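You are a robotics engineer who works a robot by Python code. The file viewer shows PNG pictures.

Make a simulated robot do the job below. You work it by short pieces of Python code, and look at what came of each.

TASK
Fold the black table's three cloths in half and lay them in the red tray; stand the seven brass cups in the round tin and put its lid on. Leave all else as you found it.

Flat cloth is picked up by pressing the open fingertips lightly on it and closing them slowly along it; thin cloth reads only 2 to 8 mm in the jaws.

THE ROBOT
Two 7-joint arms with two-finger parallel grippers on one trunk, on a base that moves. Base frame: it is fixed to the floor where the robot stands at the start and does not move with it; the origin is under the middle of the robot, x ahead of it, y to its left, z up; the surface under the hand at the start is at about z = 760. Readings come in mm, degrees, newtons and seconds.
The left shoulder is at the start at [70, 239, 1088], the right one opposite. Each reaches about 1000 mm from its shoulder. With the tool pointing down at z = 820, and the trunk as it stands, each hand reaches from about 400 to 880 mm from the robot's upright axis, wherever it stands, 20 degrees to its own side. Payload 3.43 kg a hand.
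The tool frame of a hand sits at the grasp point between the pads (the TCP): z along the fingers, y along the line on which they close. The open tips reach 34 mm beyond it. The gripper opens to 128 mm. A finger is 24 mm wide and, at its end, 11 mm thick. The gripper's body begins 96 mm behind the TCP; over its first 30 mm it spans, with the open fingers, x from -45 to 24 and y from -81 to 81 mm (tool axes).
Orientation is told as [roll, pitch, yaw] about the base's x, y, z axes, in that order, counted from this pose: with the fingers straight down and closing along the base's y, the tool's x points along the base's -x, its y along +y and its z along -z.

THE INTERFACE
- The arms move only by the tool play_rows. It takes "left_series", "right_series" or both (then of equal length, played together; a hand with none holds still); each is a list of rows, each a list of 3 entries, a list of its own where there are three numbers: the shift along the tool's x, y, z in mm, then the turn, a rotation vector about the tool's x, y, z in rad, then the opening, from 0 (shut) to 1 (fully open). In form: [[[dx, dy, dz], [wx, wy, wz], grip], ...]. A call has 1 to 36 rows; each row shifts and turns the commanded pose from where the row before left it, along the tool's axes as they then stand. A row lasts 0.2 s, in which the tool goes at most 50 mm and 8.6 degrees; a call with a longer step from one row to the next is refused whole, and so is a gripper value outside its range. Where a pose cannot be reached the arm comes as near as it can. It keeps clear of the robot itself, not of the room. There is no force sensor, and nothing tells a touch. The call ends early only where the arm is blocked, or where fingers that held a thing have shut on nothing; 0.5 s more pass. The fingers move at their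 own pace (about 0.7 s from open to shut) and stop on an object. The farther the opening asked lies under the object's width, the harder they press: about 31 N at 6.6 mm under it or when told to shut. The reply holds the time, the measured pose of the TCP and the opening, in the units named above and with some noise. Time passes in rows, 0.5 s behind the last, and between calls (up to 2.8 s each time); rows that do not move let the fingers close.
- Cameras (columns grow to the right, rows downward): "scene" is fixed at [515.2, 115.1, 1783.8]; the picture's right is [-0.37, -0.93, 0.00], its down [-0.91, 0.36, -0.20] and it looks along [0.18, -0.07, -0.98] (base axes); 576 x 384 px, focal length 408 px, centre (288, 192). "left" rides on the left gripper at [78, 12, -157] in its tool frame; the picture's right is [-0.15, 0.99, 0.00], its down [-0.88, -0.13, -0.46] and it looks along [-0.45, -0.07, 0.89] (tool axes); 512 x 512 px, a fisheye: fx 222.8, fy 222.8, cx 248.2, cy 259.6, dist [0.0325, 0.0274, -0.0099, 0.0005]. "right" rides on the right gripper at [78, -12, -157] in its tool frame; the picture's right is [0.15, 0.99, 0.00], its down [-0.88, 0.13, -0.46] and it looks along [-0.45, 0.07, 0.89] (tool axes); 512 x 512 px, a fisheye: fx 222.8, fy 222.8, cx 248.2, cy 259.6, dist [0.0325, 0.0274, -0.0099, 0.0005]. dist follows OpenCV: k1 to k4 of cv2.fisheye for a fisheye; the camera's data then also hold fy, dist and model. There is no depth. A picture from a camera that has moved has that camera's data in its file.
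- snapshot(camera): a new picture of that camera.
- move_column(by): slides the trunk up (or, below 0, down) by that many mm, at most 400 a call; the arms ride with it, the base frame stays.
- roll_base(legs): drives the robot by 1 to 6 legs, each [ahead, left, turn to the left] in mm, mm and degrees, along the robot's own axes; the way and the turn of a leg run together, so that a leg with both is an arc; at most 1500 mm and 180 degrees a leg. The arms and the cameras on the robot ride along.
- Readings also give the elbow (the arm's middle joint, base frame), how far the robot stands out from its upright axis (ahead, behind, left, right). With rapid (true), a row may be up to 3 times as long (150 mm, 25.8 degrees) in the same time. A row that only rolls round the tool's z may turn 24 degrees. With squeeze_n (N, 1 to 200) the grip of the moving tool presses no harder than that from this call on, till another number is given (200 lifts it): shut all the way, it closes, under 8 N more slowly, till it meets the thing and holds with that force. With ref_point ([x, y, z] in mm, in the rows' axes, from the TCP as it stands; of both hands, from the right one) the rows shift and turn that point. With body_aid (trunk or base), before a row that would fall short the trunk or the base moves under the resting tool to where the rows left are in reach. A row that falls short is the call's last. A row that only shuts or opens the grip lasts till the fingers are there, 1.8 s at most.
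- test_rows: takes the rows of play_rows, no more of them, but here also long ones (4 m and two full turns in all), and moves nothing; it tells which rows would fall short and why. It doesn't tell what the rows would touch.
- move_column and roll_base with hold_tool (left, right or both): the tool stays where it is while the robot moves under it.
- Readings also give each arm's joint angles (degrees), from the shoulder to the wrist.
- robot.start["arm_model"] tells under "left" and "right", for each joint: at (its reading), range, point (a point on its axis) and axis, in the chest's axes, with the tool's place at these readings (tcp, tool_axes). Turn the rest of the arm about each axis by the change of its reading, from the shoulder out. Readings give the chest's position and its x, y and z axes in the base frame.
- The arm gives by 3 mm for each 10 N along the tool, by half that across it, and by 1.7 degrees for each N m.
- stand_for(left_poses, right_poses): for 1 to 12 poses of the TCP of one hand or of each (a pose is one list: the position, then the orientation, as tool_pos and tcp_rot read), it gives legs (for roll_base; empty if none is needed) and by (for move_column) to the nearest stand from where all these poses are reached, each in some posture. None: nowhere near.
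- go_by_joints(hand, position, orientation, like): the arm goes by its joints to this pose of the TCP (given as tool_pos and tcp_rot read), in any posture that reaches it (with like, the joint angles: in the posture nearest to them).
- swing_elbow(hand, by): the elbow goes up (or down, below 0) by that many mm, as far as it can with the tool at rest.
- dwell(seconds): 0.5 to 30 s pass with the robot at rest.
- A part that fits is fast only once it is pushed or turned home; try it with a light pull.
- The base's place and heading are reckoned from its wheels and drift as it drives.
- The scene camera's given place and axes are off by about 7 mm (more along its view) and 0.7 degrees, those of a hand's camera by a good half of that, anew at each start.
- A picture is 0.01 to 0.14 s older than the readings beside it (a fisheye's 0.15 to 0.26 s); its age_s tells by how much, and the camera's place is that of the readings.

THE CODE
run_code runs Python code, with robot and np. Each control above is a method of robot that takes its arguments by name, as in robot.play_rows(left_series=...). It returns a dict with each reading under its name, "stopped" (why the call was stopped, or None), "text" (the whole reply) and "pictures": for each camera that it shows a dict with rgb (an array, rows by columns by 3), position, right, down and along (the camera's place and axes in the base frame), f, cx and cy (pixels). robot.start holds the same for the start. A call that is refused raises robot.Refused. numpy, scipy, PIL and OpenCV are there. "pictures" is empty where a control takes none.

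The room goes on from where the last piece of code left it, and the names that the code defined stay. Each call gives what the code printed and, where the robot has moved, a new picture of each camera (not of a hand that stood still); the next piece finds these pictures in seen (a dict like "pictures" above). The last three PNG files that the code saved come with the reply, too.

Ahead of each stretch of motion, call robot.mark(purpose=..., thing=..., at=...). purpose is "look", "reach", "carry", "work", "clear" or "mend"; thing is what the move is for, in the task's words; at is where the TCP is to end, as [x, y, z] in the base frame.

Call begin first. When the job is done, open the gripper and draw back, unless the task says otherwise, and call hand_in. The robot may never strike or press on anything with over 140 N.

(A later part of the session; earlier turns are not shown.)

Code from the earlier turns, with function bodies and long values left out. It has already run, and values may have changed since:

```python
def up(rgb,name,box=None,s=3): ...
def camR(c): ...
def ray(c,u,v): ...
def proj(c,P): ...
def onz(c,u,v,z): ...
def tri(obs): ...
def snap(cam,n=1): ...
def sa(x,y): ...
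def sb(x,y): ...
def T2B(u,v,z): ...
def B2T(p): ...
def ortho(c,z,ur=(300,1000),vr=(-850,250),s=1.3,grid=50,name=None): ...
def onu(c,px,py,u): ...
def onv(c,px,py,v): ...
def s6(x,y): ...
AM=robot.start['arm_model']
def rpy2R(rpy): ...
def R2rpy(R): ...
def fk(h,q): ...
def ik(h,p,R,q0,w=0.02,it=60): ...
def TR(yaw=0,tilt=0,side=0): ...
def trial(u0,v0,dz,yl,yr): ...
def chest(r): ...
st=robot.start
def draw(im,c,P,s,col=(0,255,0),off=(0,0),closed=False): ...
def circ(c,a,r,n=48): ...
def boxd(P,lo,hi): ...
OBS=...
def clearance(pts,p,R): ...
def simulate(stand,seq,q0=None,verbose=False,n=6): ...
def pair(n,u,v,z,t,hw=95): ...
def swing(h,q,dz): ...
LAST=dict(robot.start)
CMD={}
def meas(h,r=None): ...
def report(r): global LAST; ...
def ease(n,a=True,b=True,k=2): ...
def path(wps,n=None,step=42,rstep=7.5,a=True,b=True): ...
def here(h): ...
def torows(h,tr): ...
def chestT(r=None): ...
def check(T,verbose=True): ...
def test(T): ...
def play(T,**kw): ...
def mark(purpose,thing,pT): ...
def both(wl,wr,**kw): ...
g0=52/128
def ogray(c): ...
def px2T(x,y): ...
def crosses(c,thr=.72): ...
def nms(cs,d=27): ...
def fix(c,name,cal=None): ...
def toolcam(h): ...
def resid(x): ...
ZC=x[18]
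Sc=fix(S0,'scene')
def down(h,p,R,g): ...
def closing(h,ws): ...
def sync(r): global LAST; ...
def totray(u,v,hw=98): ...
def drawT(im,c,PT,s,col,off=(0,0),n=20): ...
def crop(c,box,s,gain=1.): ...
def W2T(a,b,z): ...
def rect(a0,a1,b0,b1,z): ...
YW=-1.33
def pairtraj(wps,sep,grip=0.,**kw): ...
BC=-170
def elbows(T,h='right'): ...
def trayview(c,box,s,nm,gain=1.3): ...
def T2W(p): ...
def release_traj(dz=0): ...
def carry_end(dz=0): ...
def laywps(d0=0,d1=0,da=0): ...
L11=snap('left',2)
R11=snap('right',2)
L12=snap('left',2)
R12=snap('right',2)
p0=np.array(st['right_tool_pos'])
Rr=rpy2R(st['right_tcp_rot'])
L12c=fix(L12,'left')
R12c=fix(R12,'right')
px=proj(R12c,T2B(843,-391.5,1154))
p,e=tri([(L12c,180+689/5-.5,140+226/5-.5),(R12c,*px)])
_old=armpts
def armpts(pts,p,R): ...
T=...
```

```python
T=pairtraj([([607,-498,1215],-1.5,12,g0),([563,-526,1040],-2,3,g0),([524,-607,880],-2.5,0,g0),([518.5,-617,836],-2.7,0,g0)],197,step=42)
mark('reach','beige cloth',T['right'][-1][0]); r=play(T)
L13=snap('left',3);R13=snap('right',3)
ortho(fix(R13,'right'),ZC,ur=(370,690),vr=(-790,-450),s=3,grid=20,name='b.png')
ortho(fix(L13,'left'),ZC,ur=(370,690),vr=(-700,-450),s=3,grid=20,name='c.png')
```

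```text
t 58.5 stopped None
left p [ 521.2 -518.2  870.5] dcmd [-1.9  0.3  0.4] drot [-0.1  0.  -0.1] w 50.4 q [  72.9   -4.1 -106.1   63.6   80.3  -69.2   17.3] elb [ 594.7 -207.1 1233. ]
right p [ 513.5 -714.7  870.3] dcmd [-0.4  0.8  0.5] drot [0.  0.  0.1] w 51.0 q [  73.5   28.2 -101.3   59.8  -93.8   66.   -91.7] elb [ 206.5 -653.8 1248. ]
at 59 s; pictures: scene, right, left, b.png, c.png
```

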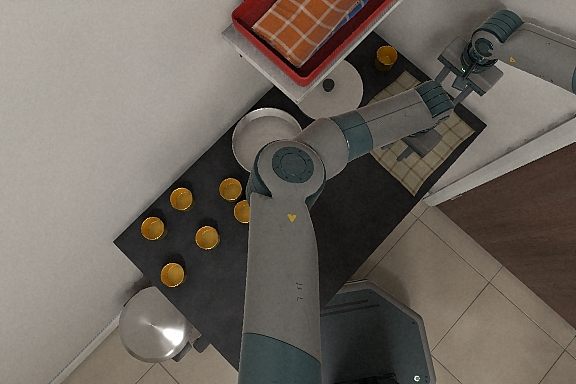

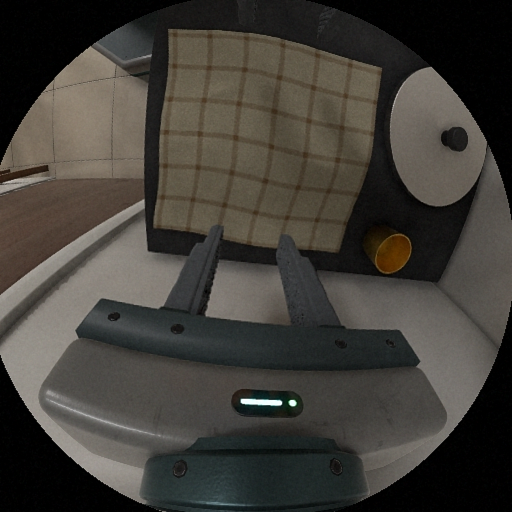

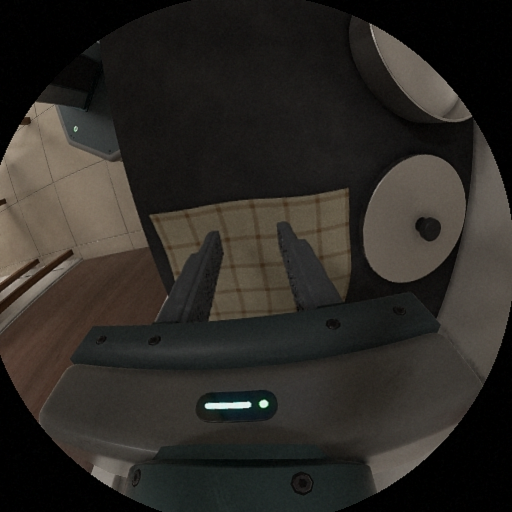

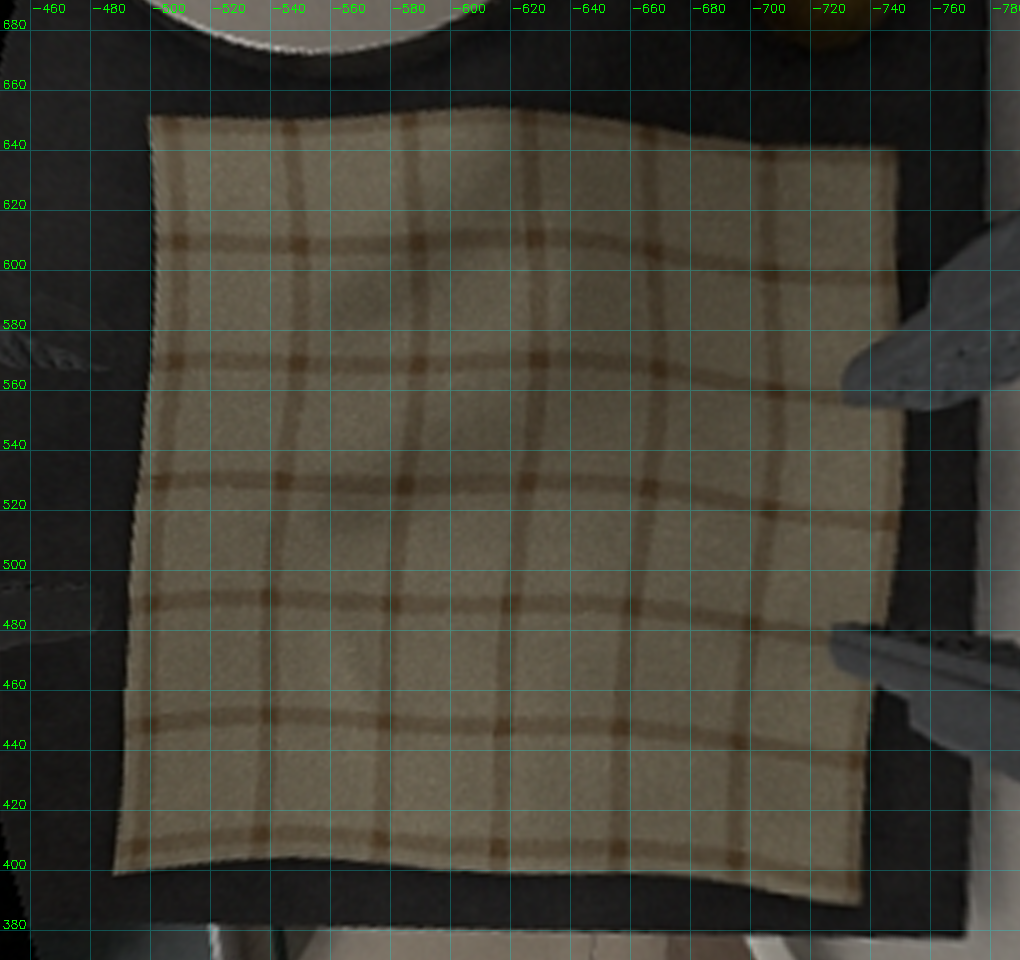

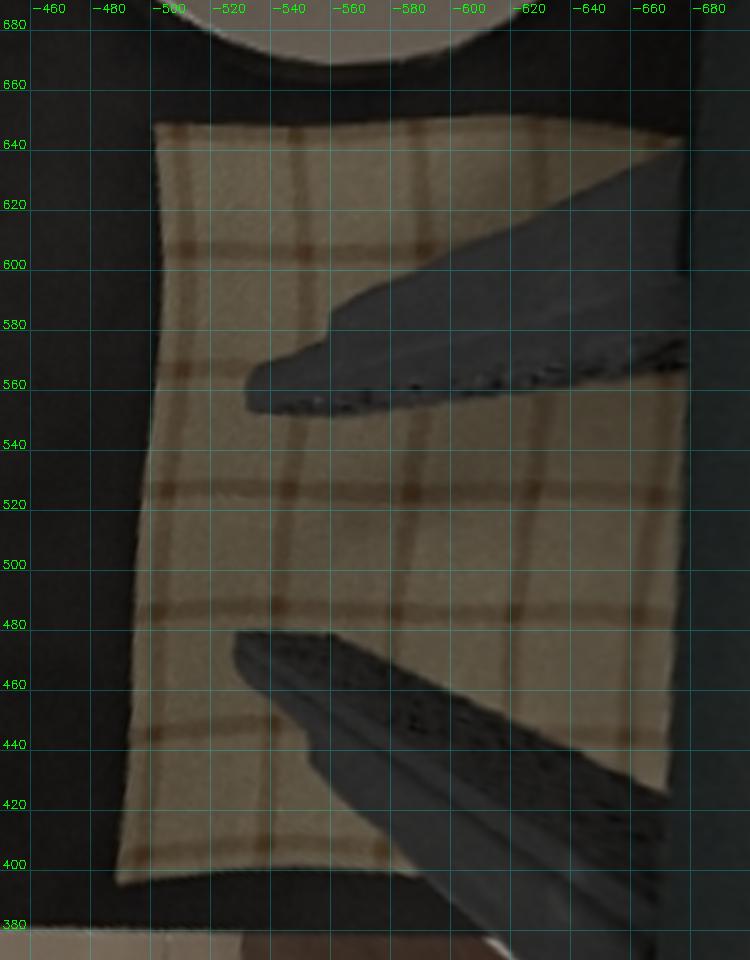

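```python
pl=np.array([525.4,-522,792.8]); pr=np.array([516.7,-717.5,792.7]); Rb=TR(-92.6)
T={'left':down('left',pl,Rb,g0),'right':down('right',pr,Rb,g0)}; check(T)
mark('reach','beige cloth',pr); r=play(T)
if all(1.3<meas(h)[0][2]-CMD[h][0][2]<5 for h in AM):
    mark('work','beige cloth',pr); r=play({h:closing(h,[45,38,31,24,17,10,0]) for h in AM})
    R14=snap('right',2);L14=snap('left',2)
    ortho(fix(R14,'right'),ZC,ur=(370,690),vr=(-790,-450),s=3,grid=20,name='b.png'); up(L14['rgb'],'c.png',(110,140,410,360),4)
```

```text
check left 7 rows; clear (85.0, 'fore/shelf', 0) jm (14, 2, 4) err 0.0 q [  65.2   -9.  -107.6   47.5   79.6  -64.     8.3] elb [ 550.8 -221.1 1181.5]
 check right 7 rows; clear (16.0, 'body/side', 2) jm (40, 4, 6) err 0.0 q [  66.1   20.7 -100.3   42.4  -92.1   61.  -101.3] elb [ 239.2 -615.2 1193. ]
t 60.2 stopped None
left p [ 524.1 -521.9  795.5] dcmd [-1.3  0.1  2.7] drot [-0.1 -0.1 -0.2] w 50.4 q [  65.3   -8.3 -106.5   49.7   77.8  -64.8    9.7] elb [ 554.1 -215.5 1182. ]
right p [ 516.3 -716.6  795.2] dcmd [-0.4  0.9  2.5] drot [-0.  -0.1 -0. ] w 51.0 q [  66.6   21.9 -100.4   45.1  -92.9   61.   -99.5] elb [ 232.2 -618.4 1197.9]
t 63.6 stopped None
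left p [ 524.2 -522.1  795.4] dcmd [-1.2 -0.1  2.6] drot [ 0.  0. -0.] w 2.4 q [  65.1   -8.5 -106.3   49.1   78.   -65.1    9.5] elb [ 552.8 -216.  1182. ]
right p [ 516.8 -716.4  795.2] dcmd [0.1 1.1 2.5] drot [-0.1 -0.2  0.2] w 2.4 q [  66.6   21.8 -100.4   45.   -93.    60.9  -99.8] elb [ 232.6 -617.5 1198. ]
at 64 s; pictures: scene, right, left, b.png, c.png
```

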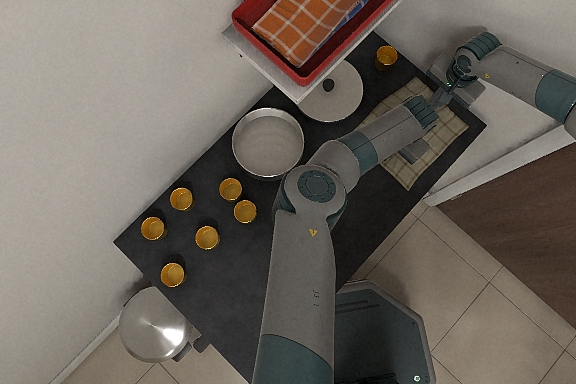

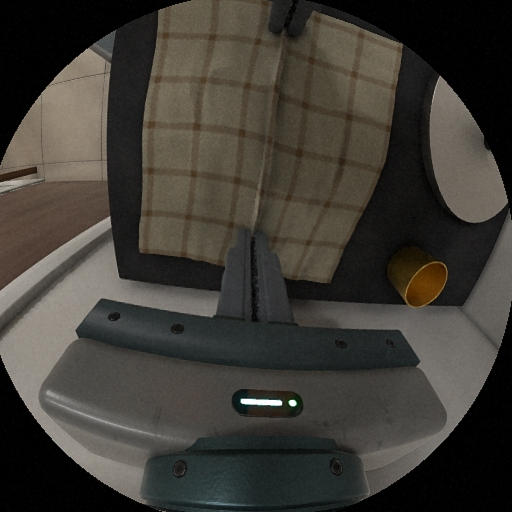

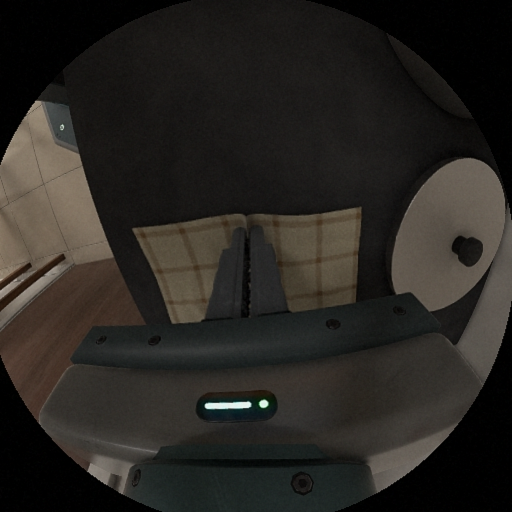

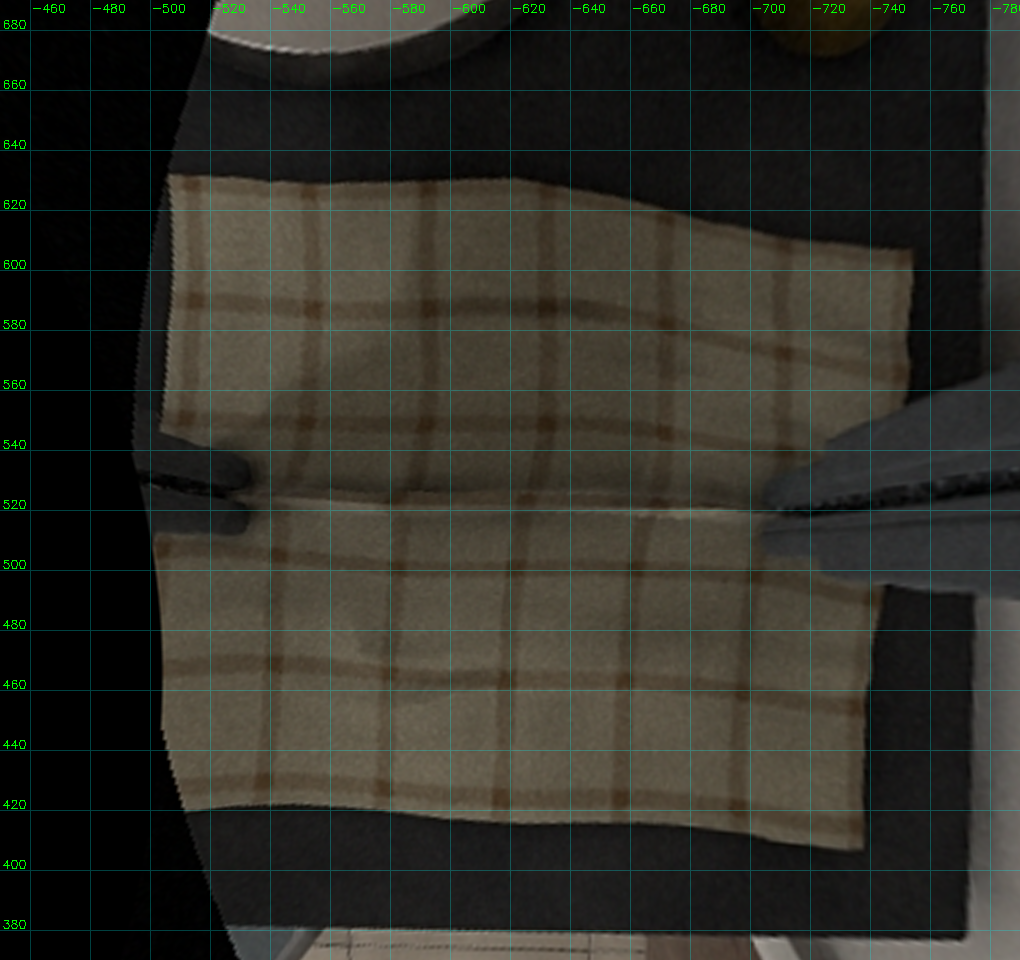

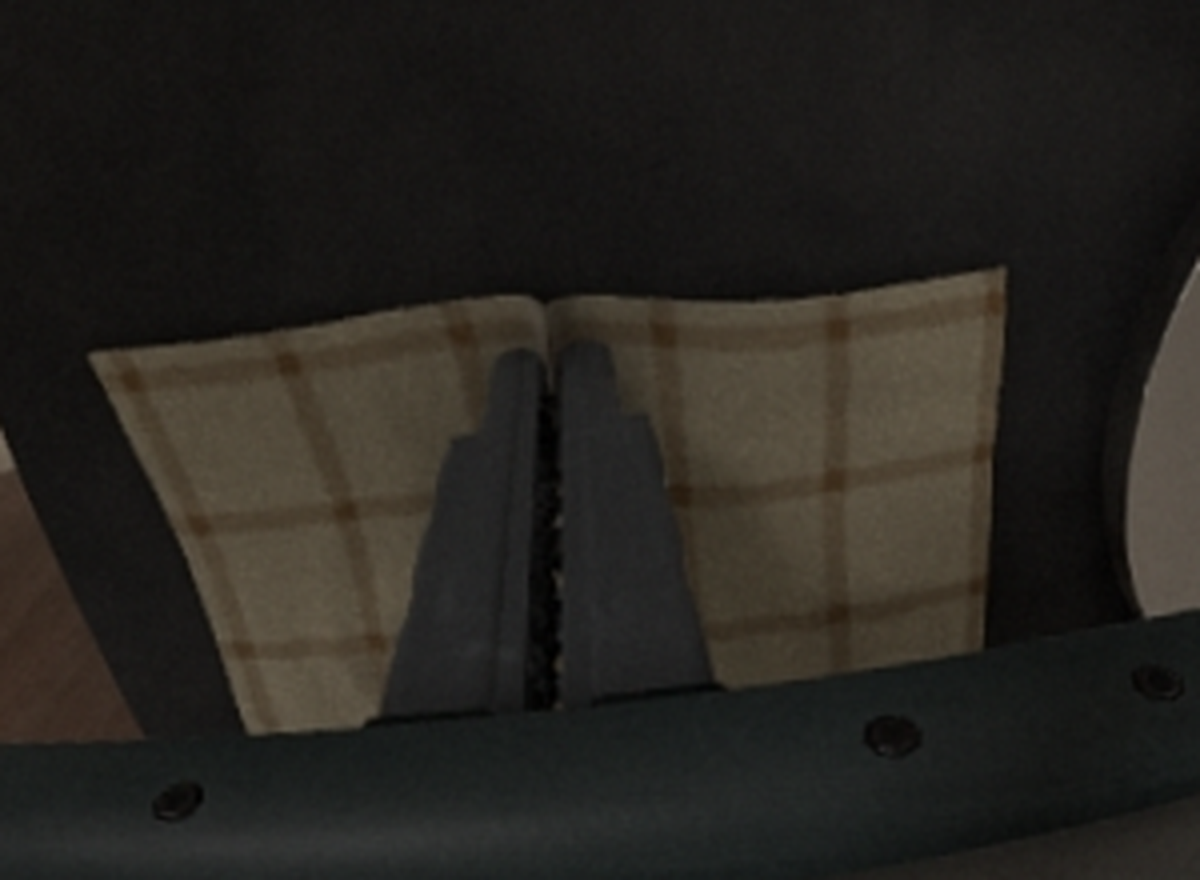

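```python
BC=-168
T=pairtraj([([521.5,-617,800],-2.6,0),([530,-598,890],-2.5,1),([565,-530,1040],-2,4),([600,-495,1190],-1.5,13),([645,-495,1285],-1.4,25),(W2T(-180,BC+8,1305),YW,33),(W2T(-75,BC,1300),YW,39),(W2T(-34,BC,1272),YW,39)],197,step=36,rstep=6)
check(T)
cp,cR=chestT(); q=np.array(LAST['right_joint angles']); m=1e9
for p,R,g in T['right']:
    q,e=ik('right',cR.T@(p-cp),cR.T@R,q); el=(fk('right',q)[2]@cR.T+cp)[3]; m=min(m,boxd(el,*OBS['frame'])-55)
print('elbow clear',m)
if m>30 and 'every row' in test(T):
    mark('carry','beige cloth',T['right'][-1][0]); r=play(T)
    L15=snap('left',1);R15=snap('right',1)
    trayview(fix(L15,'left'),(130,130,330,330),5,'a.png'); trayview(fix(R15,'right'),(100,0,400,350),3,'b.png')
```

```text
check left 24 rows; clear (49.0, 'body/back', 23) jm (15, 2, 0) err 0.0 q [ 109.4   17.5 -104.5   79.3   71.   -89.9    7.2] elb [ 688.   -79.6 1497.6]
 check right 24 rows; clear (16.0, 'body/side', 0) jm (29, 2, 23) err 0.0 q [ 96.8   6.  -82.6  40.6 -90.3  61.5 -92.3] elb [ 345.4 -561.2 1421.3]
elbow clear 39.07579683552824
 test: every row is in reach
t 69.8 stopped None
left p [ 824.9 -419.7 1299. ] dcmd [-2.   1.1  0.6] drot [-0.1  0.1  0. ] w 2.4 q [ 110.9   17.6 -105.8   81.2   72.3  -89.7    8.8] elb [ 686.8  -73.7 1507. ]
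right p [ 821.  -615.1 1299.5] dcmd [-1.5  1.4  1.1] drot [0.1 0.1 0.2] w 2.4 q [ 97.7   8.  -84.1  44.9 -89.7  61.1 -89.8] elb [ 335.9 -570.2 1427. ]
at 70 s; pictures: scene, right, left, a.png, b.png
```

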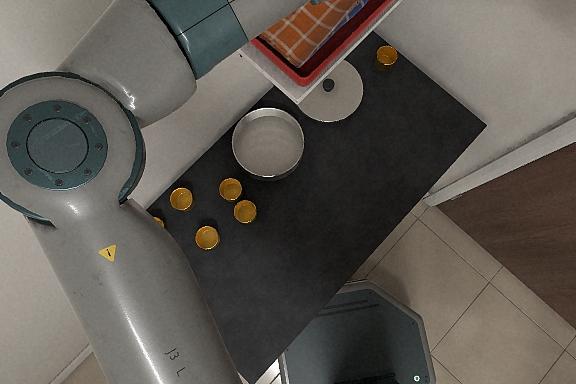

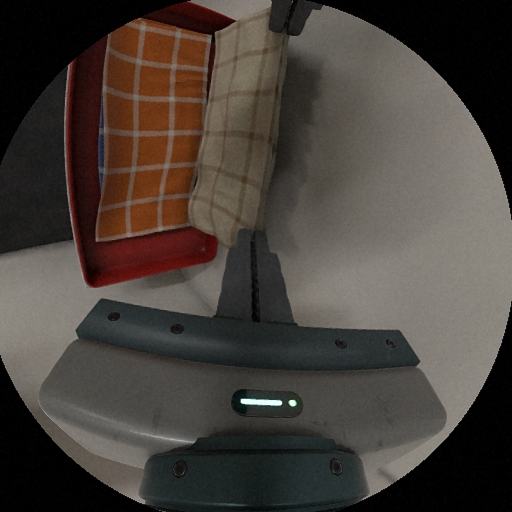

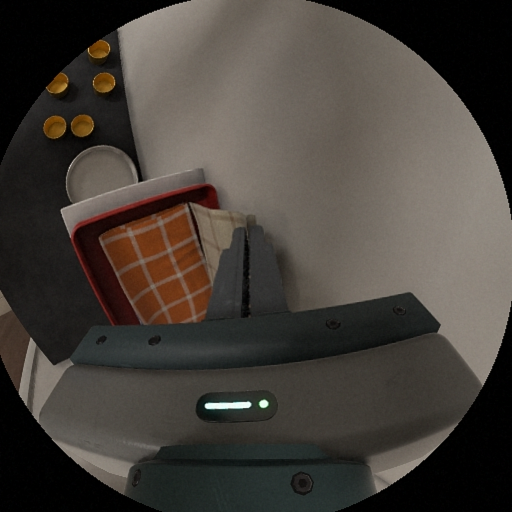

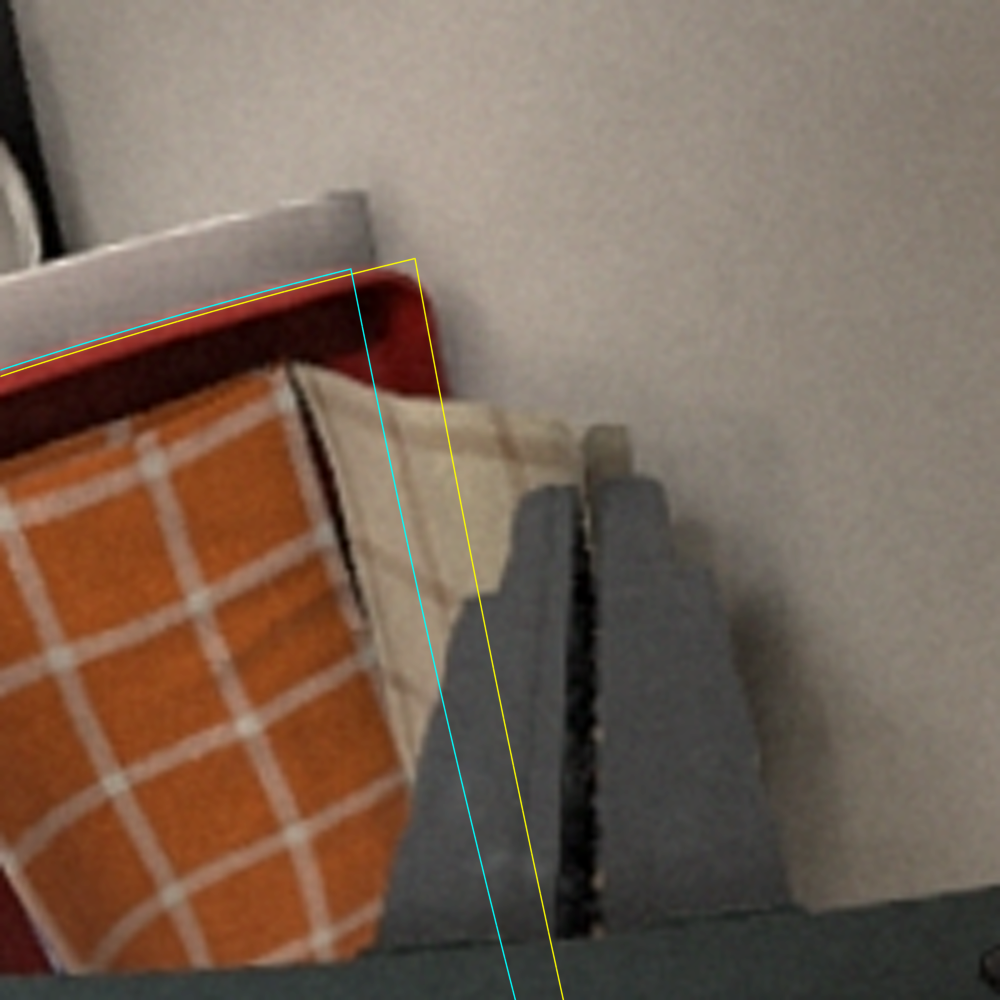

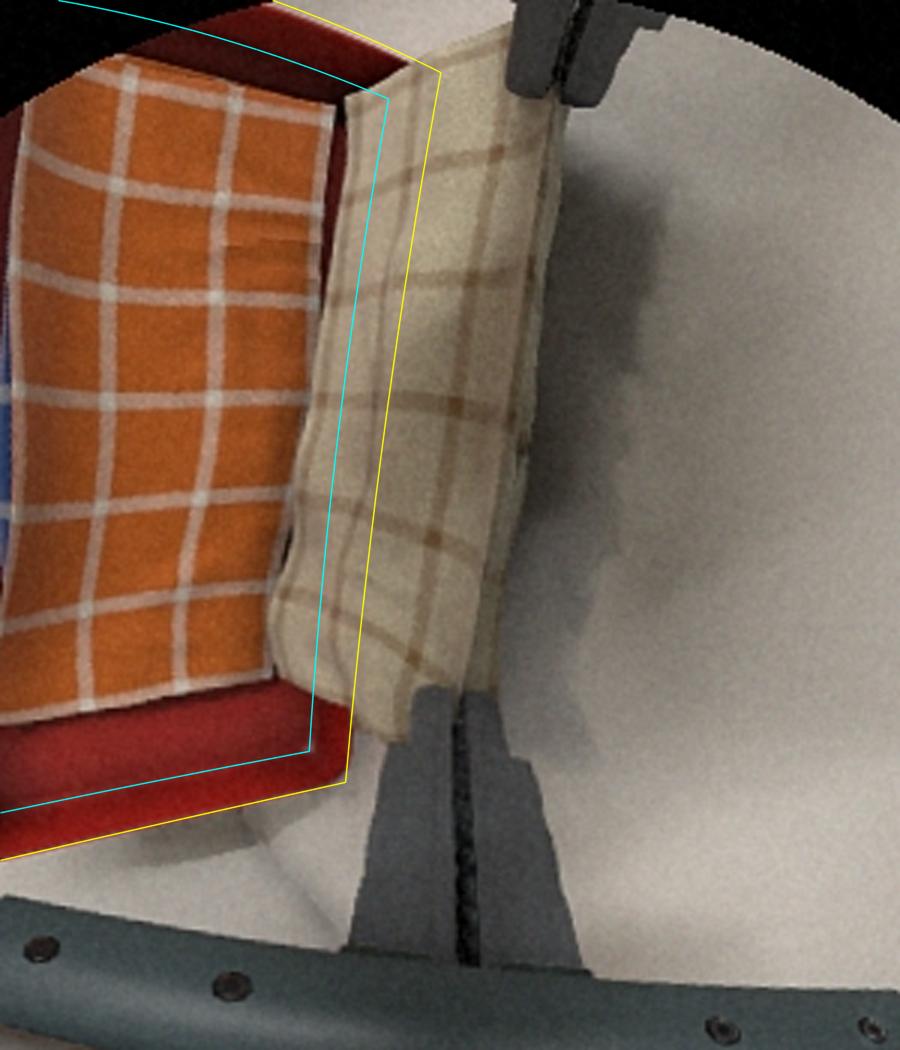

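```python
L15=snap('left',3);R15=snap('right',3)
trayview(fix(L15,'left'),(170,170,290,290),9,'a.png'); trayview(fix(R15,'right'),(160,0,320,280),5,'b.png')
```

```text
at 71 s; pictures: a.png, b.png
```

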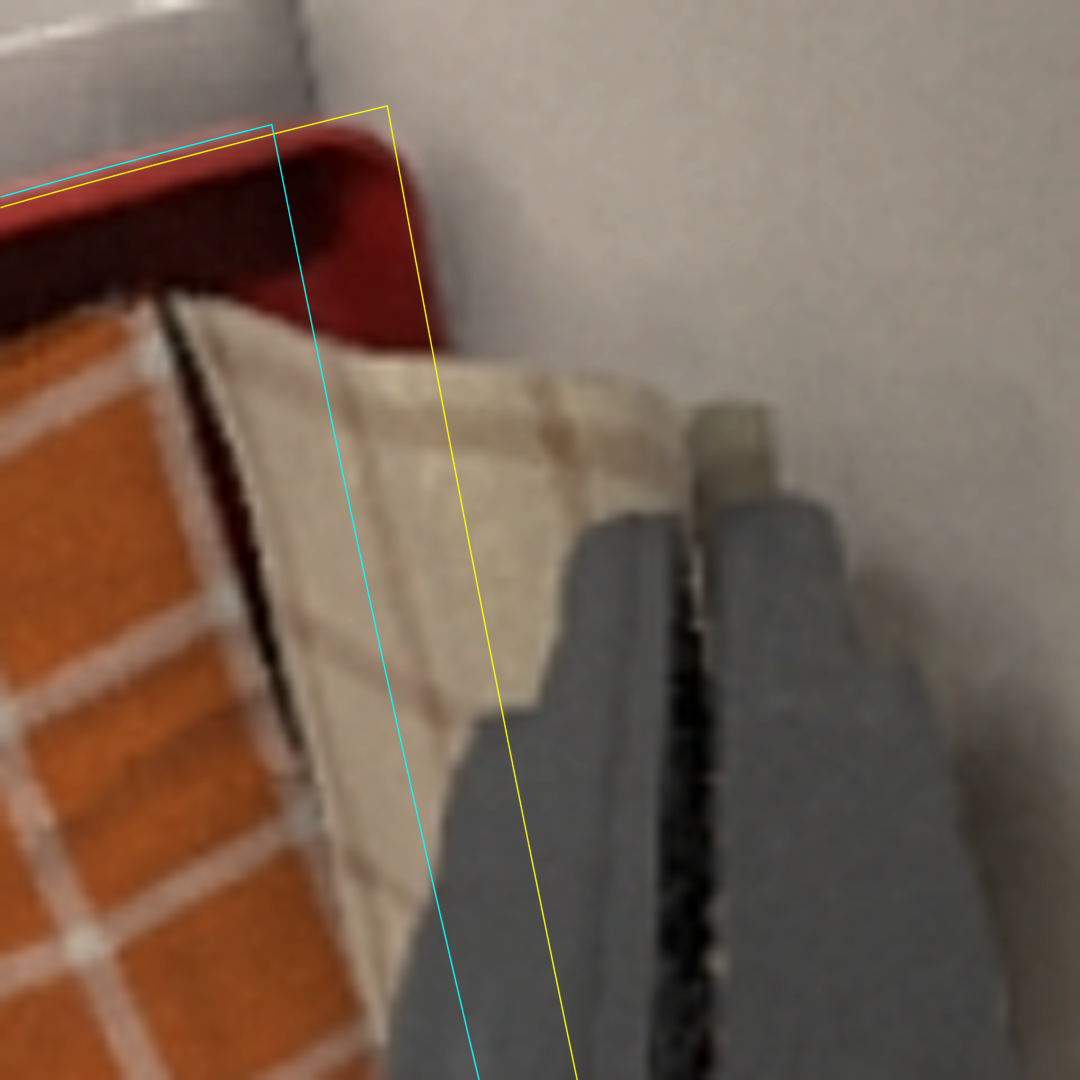

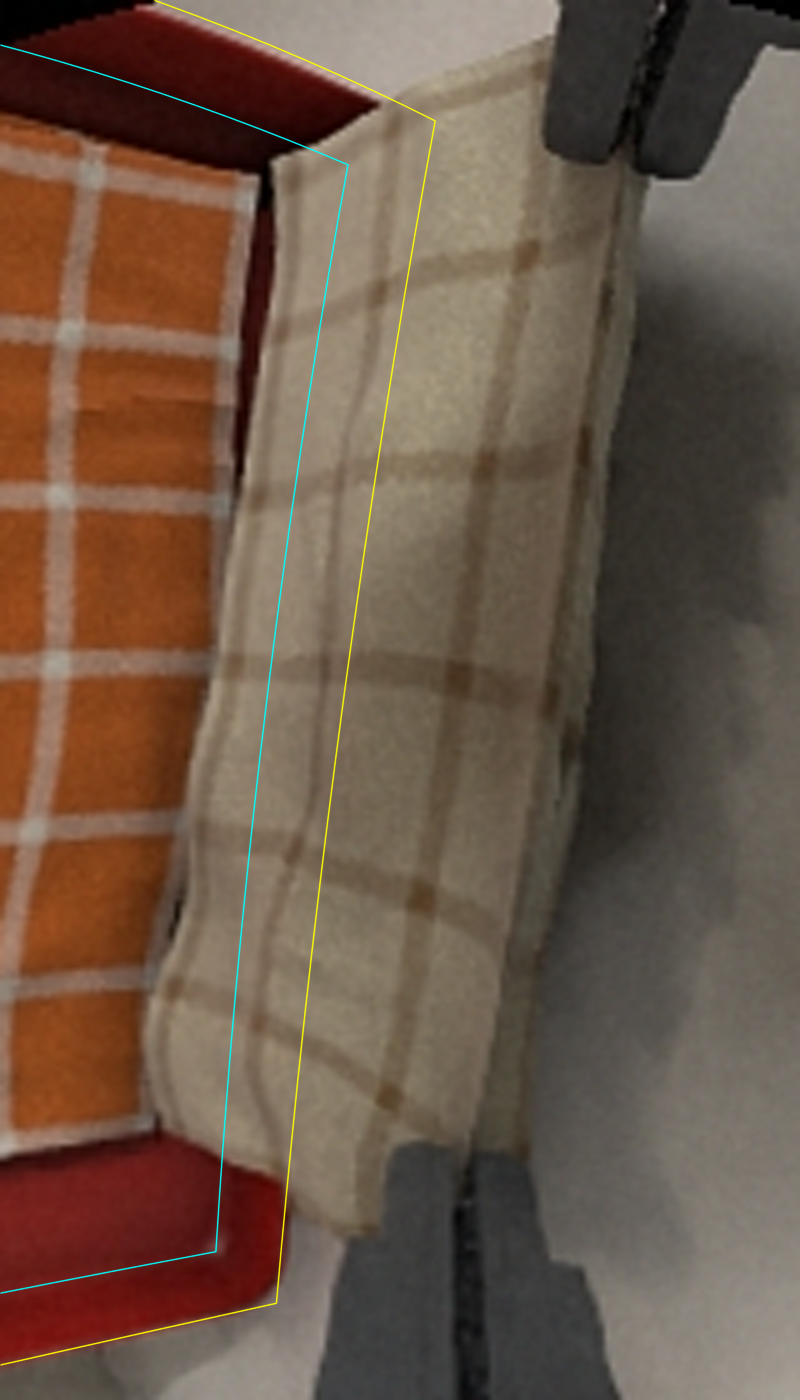

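```python
W_=[(W2T(a,BC,z),YW,t) for a,z,t in ((-27,1256,39),(-39,1247,38),(-57,1239,36),(-77,1224,34),(-96,1207,31),(-114,1191,28),(-129,1178,26))]
T=pairtraj(W_,197,step=15,rstep=4); check(T)
mark('carry','beige cloth',T['right'][-1][0]); r=play(T)
L16=snap('left',2);R16=snap('right',2)
trayview(fix(L16,'left'),(180,140,400,340),5,'a.png',1.6); trayview(fix(R16,'right'),(180,0,450,330),4,'b.png',1.6)
```

```text
check left 12 rows; clear (42.0, 'body/back', 1) jm (26, 6, 0) err 0.0 q [ 104.2   17.4 -103.2   88.    78.9  -89.    17. ] elb [ 698.3  -86.6 1461.1]
 check right 12 rows; clear (47.0, 'body/back', 1) jm (28, 2, 1) err 0.0 q [ 94.5  16.7 -89.6  61.5 -90.9  67.8 -81.4] elb [ 293.2 -618.6 1398.4]
t 73.4 stopped None
left p [ 736.4 -418.1 1209.7] dcmd [-2.   0.7  1.1] drot [-0.1  0.  -0.3] w 2.4 q [ 104.8   17.8 -103.2   89.5   79.   -89.2   17.8] elb [ 696.3  -81.6 1466. ]
right p [ 732.  -613.6 1209.1] dcmd [-2.1  0.9  0.5] drot [ 0.1 -0.4  0.1] w 2.4 q [ 94.7  17.8 -89.4  64.  -91.4  67.6 -80. ] elb [ 284.6 -622.2 1401. ]
at 73 s; pictures: scene, right, left, a.png, b.png
```

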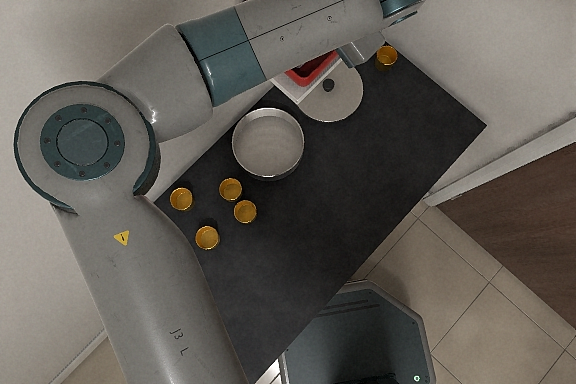

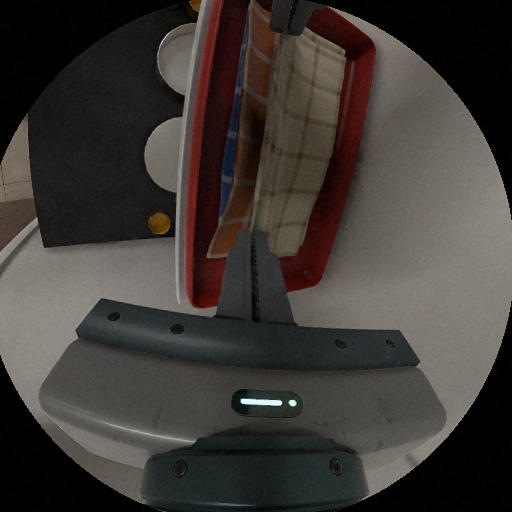

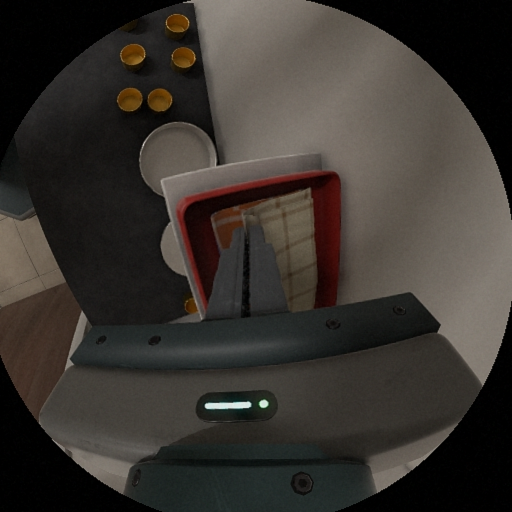

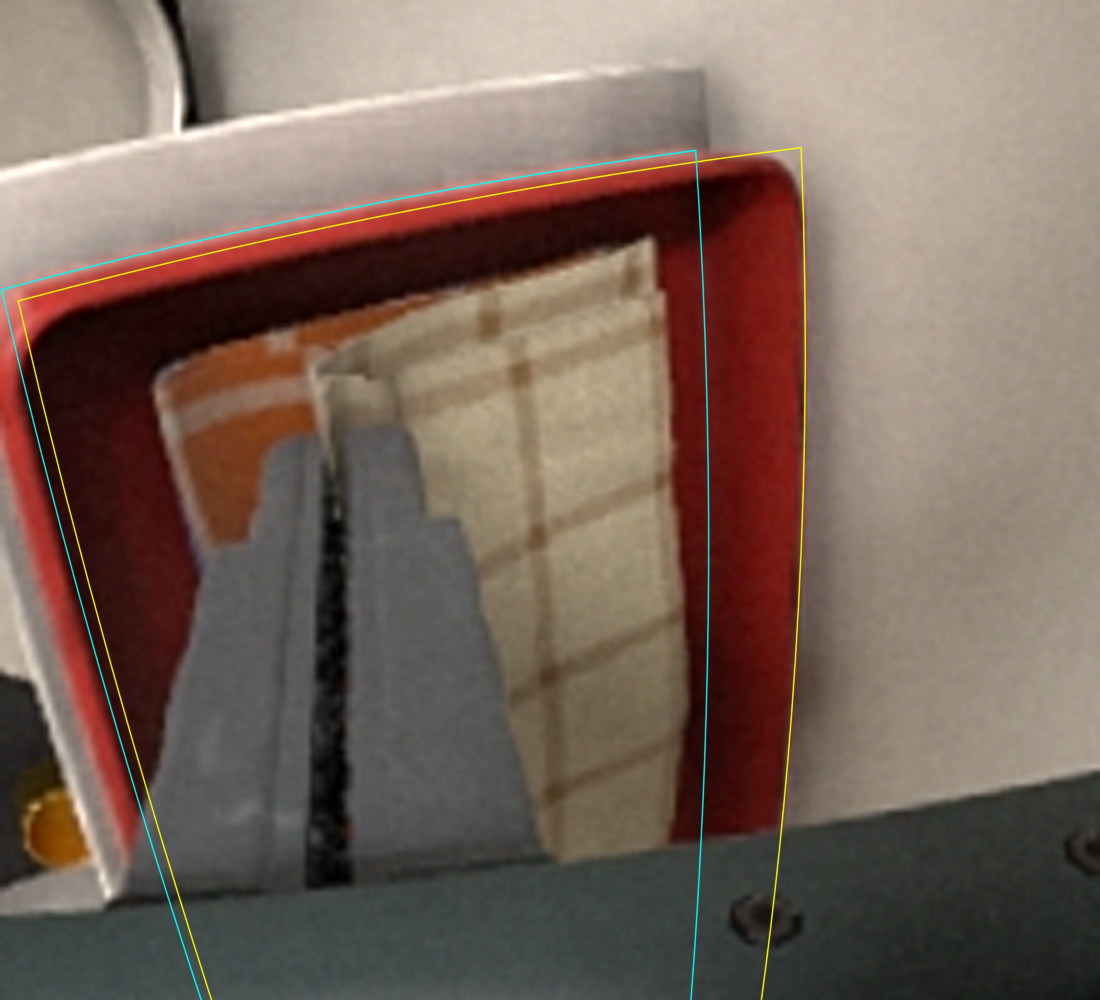

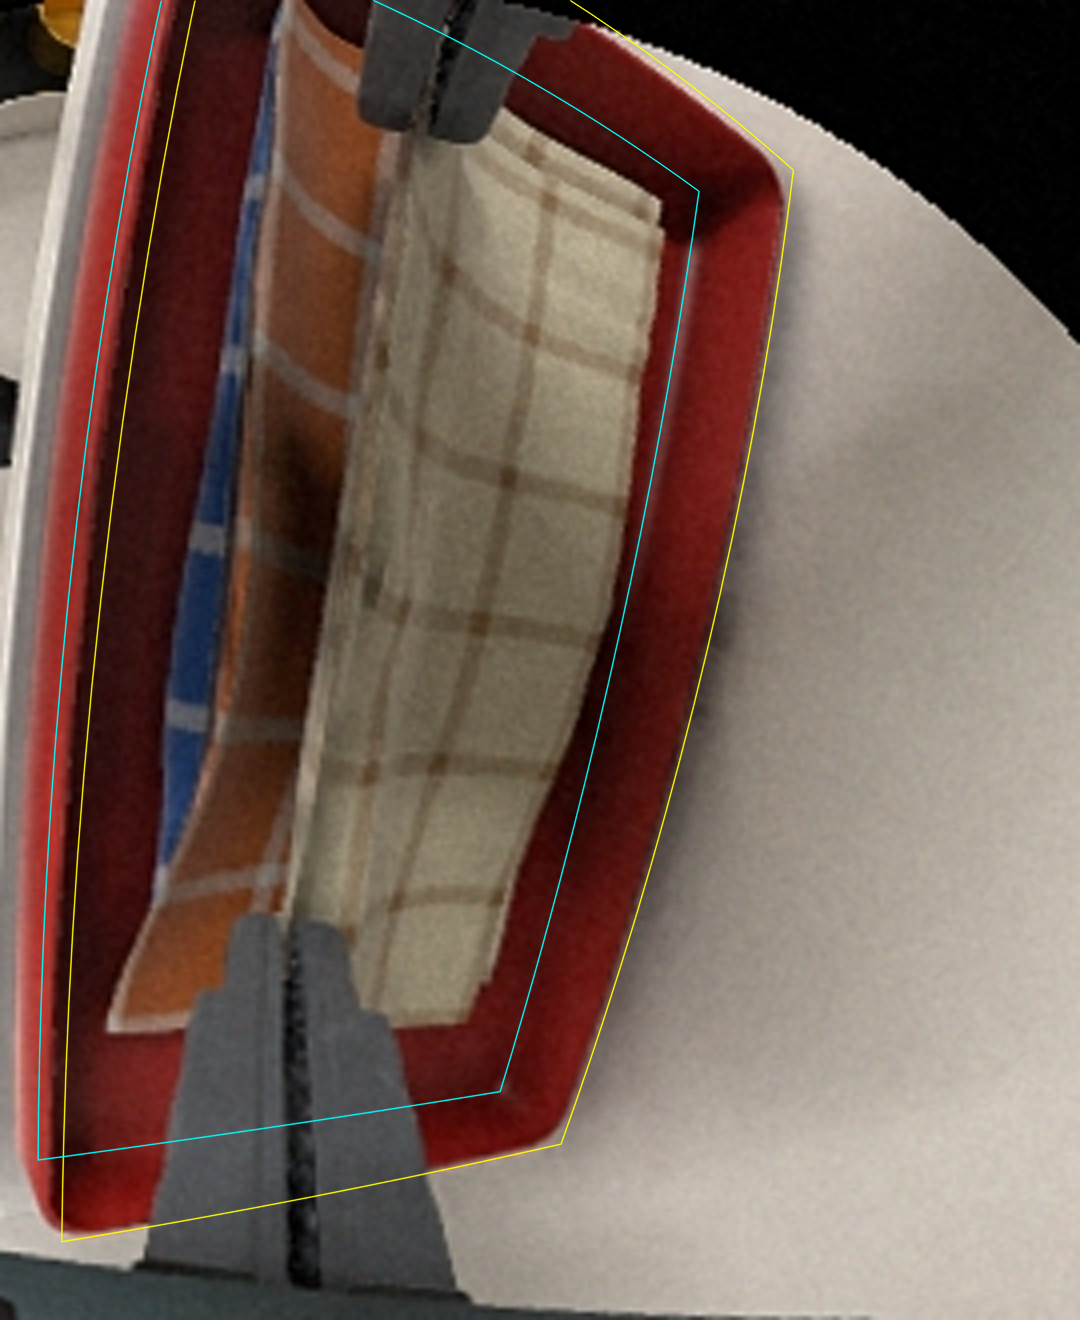

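```python
T1=pairtraj([(W2T(-142,BC,1205),YW,25,22/128),(W2T(-185,BC+10,1250),YW,20,40/128)],197,step=30)
T={h:[(CMD[h][0],CMD[h][1],18/128)]+[(p,R,max(g,18/128)) for p,R,g in T1[h]] for h in AM}
mark('clear','beige cloth',T['right'][-1][0]); r=play(T)
L17=snap('left',3);R17=snap('right',3)
trayview(fix(L17,'left'),(200,150,380,330),6,'a.png',1.6); trayview(fix(R17,'right'),(210,0,400,300),5,'b.png',1.6)
ortho(fix(R17,'right'),1158,ur=(680,900),vr=(-710,-350),s=3.5,grid=20,name='c.png')
```

```text
t 76.1 stopped None
left p [ 683.7 -406.2 1282.6] dcmd [-2.2  1.3  0.6] drot [-0.2 -0.2  0.1] w 39.6 q [110.1  18.  -97.5  92.1  89.6 -94.8  19.2] elb [ 687.2  -72.8 1507. ]
right p [ 679.3 -602.3 1282.7] dcmd [-2.3  0.9  0.8] drot [-0.2 -0.2  0. ] w 40.2 q [101.6  20.8 -88.5  70.  -86.5  79.2 -77. ] elb [ 260.6 -630.8 1451. ]
at 76 s; pictures: scene, right, left, a.png, b.png, c.png
```

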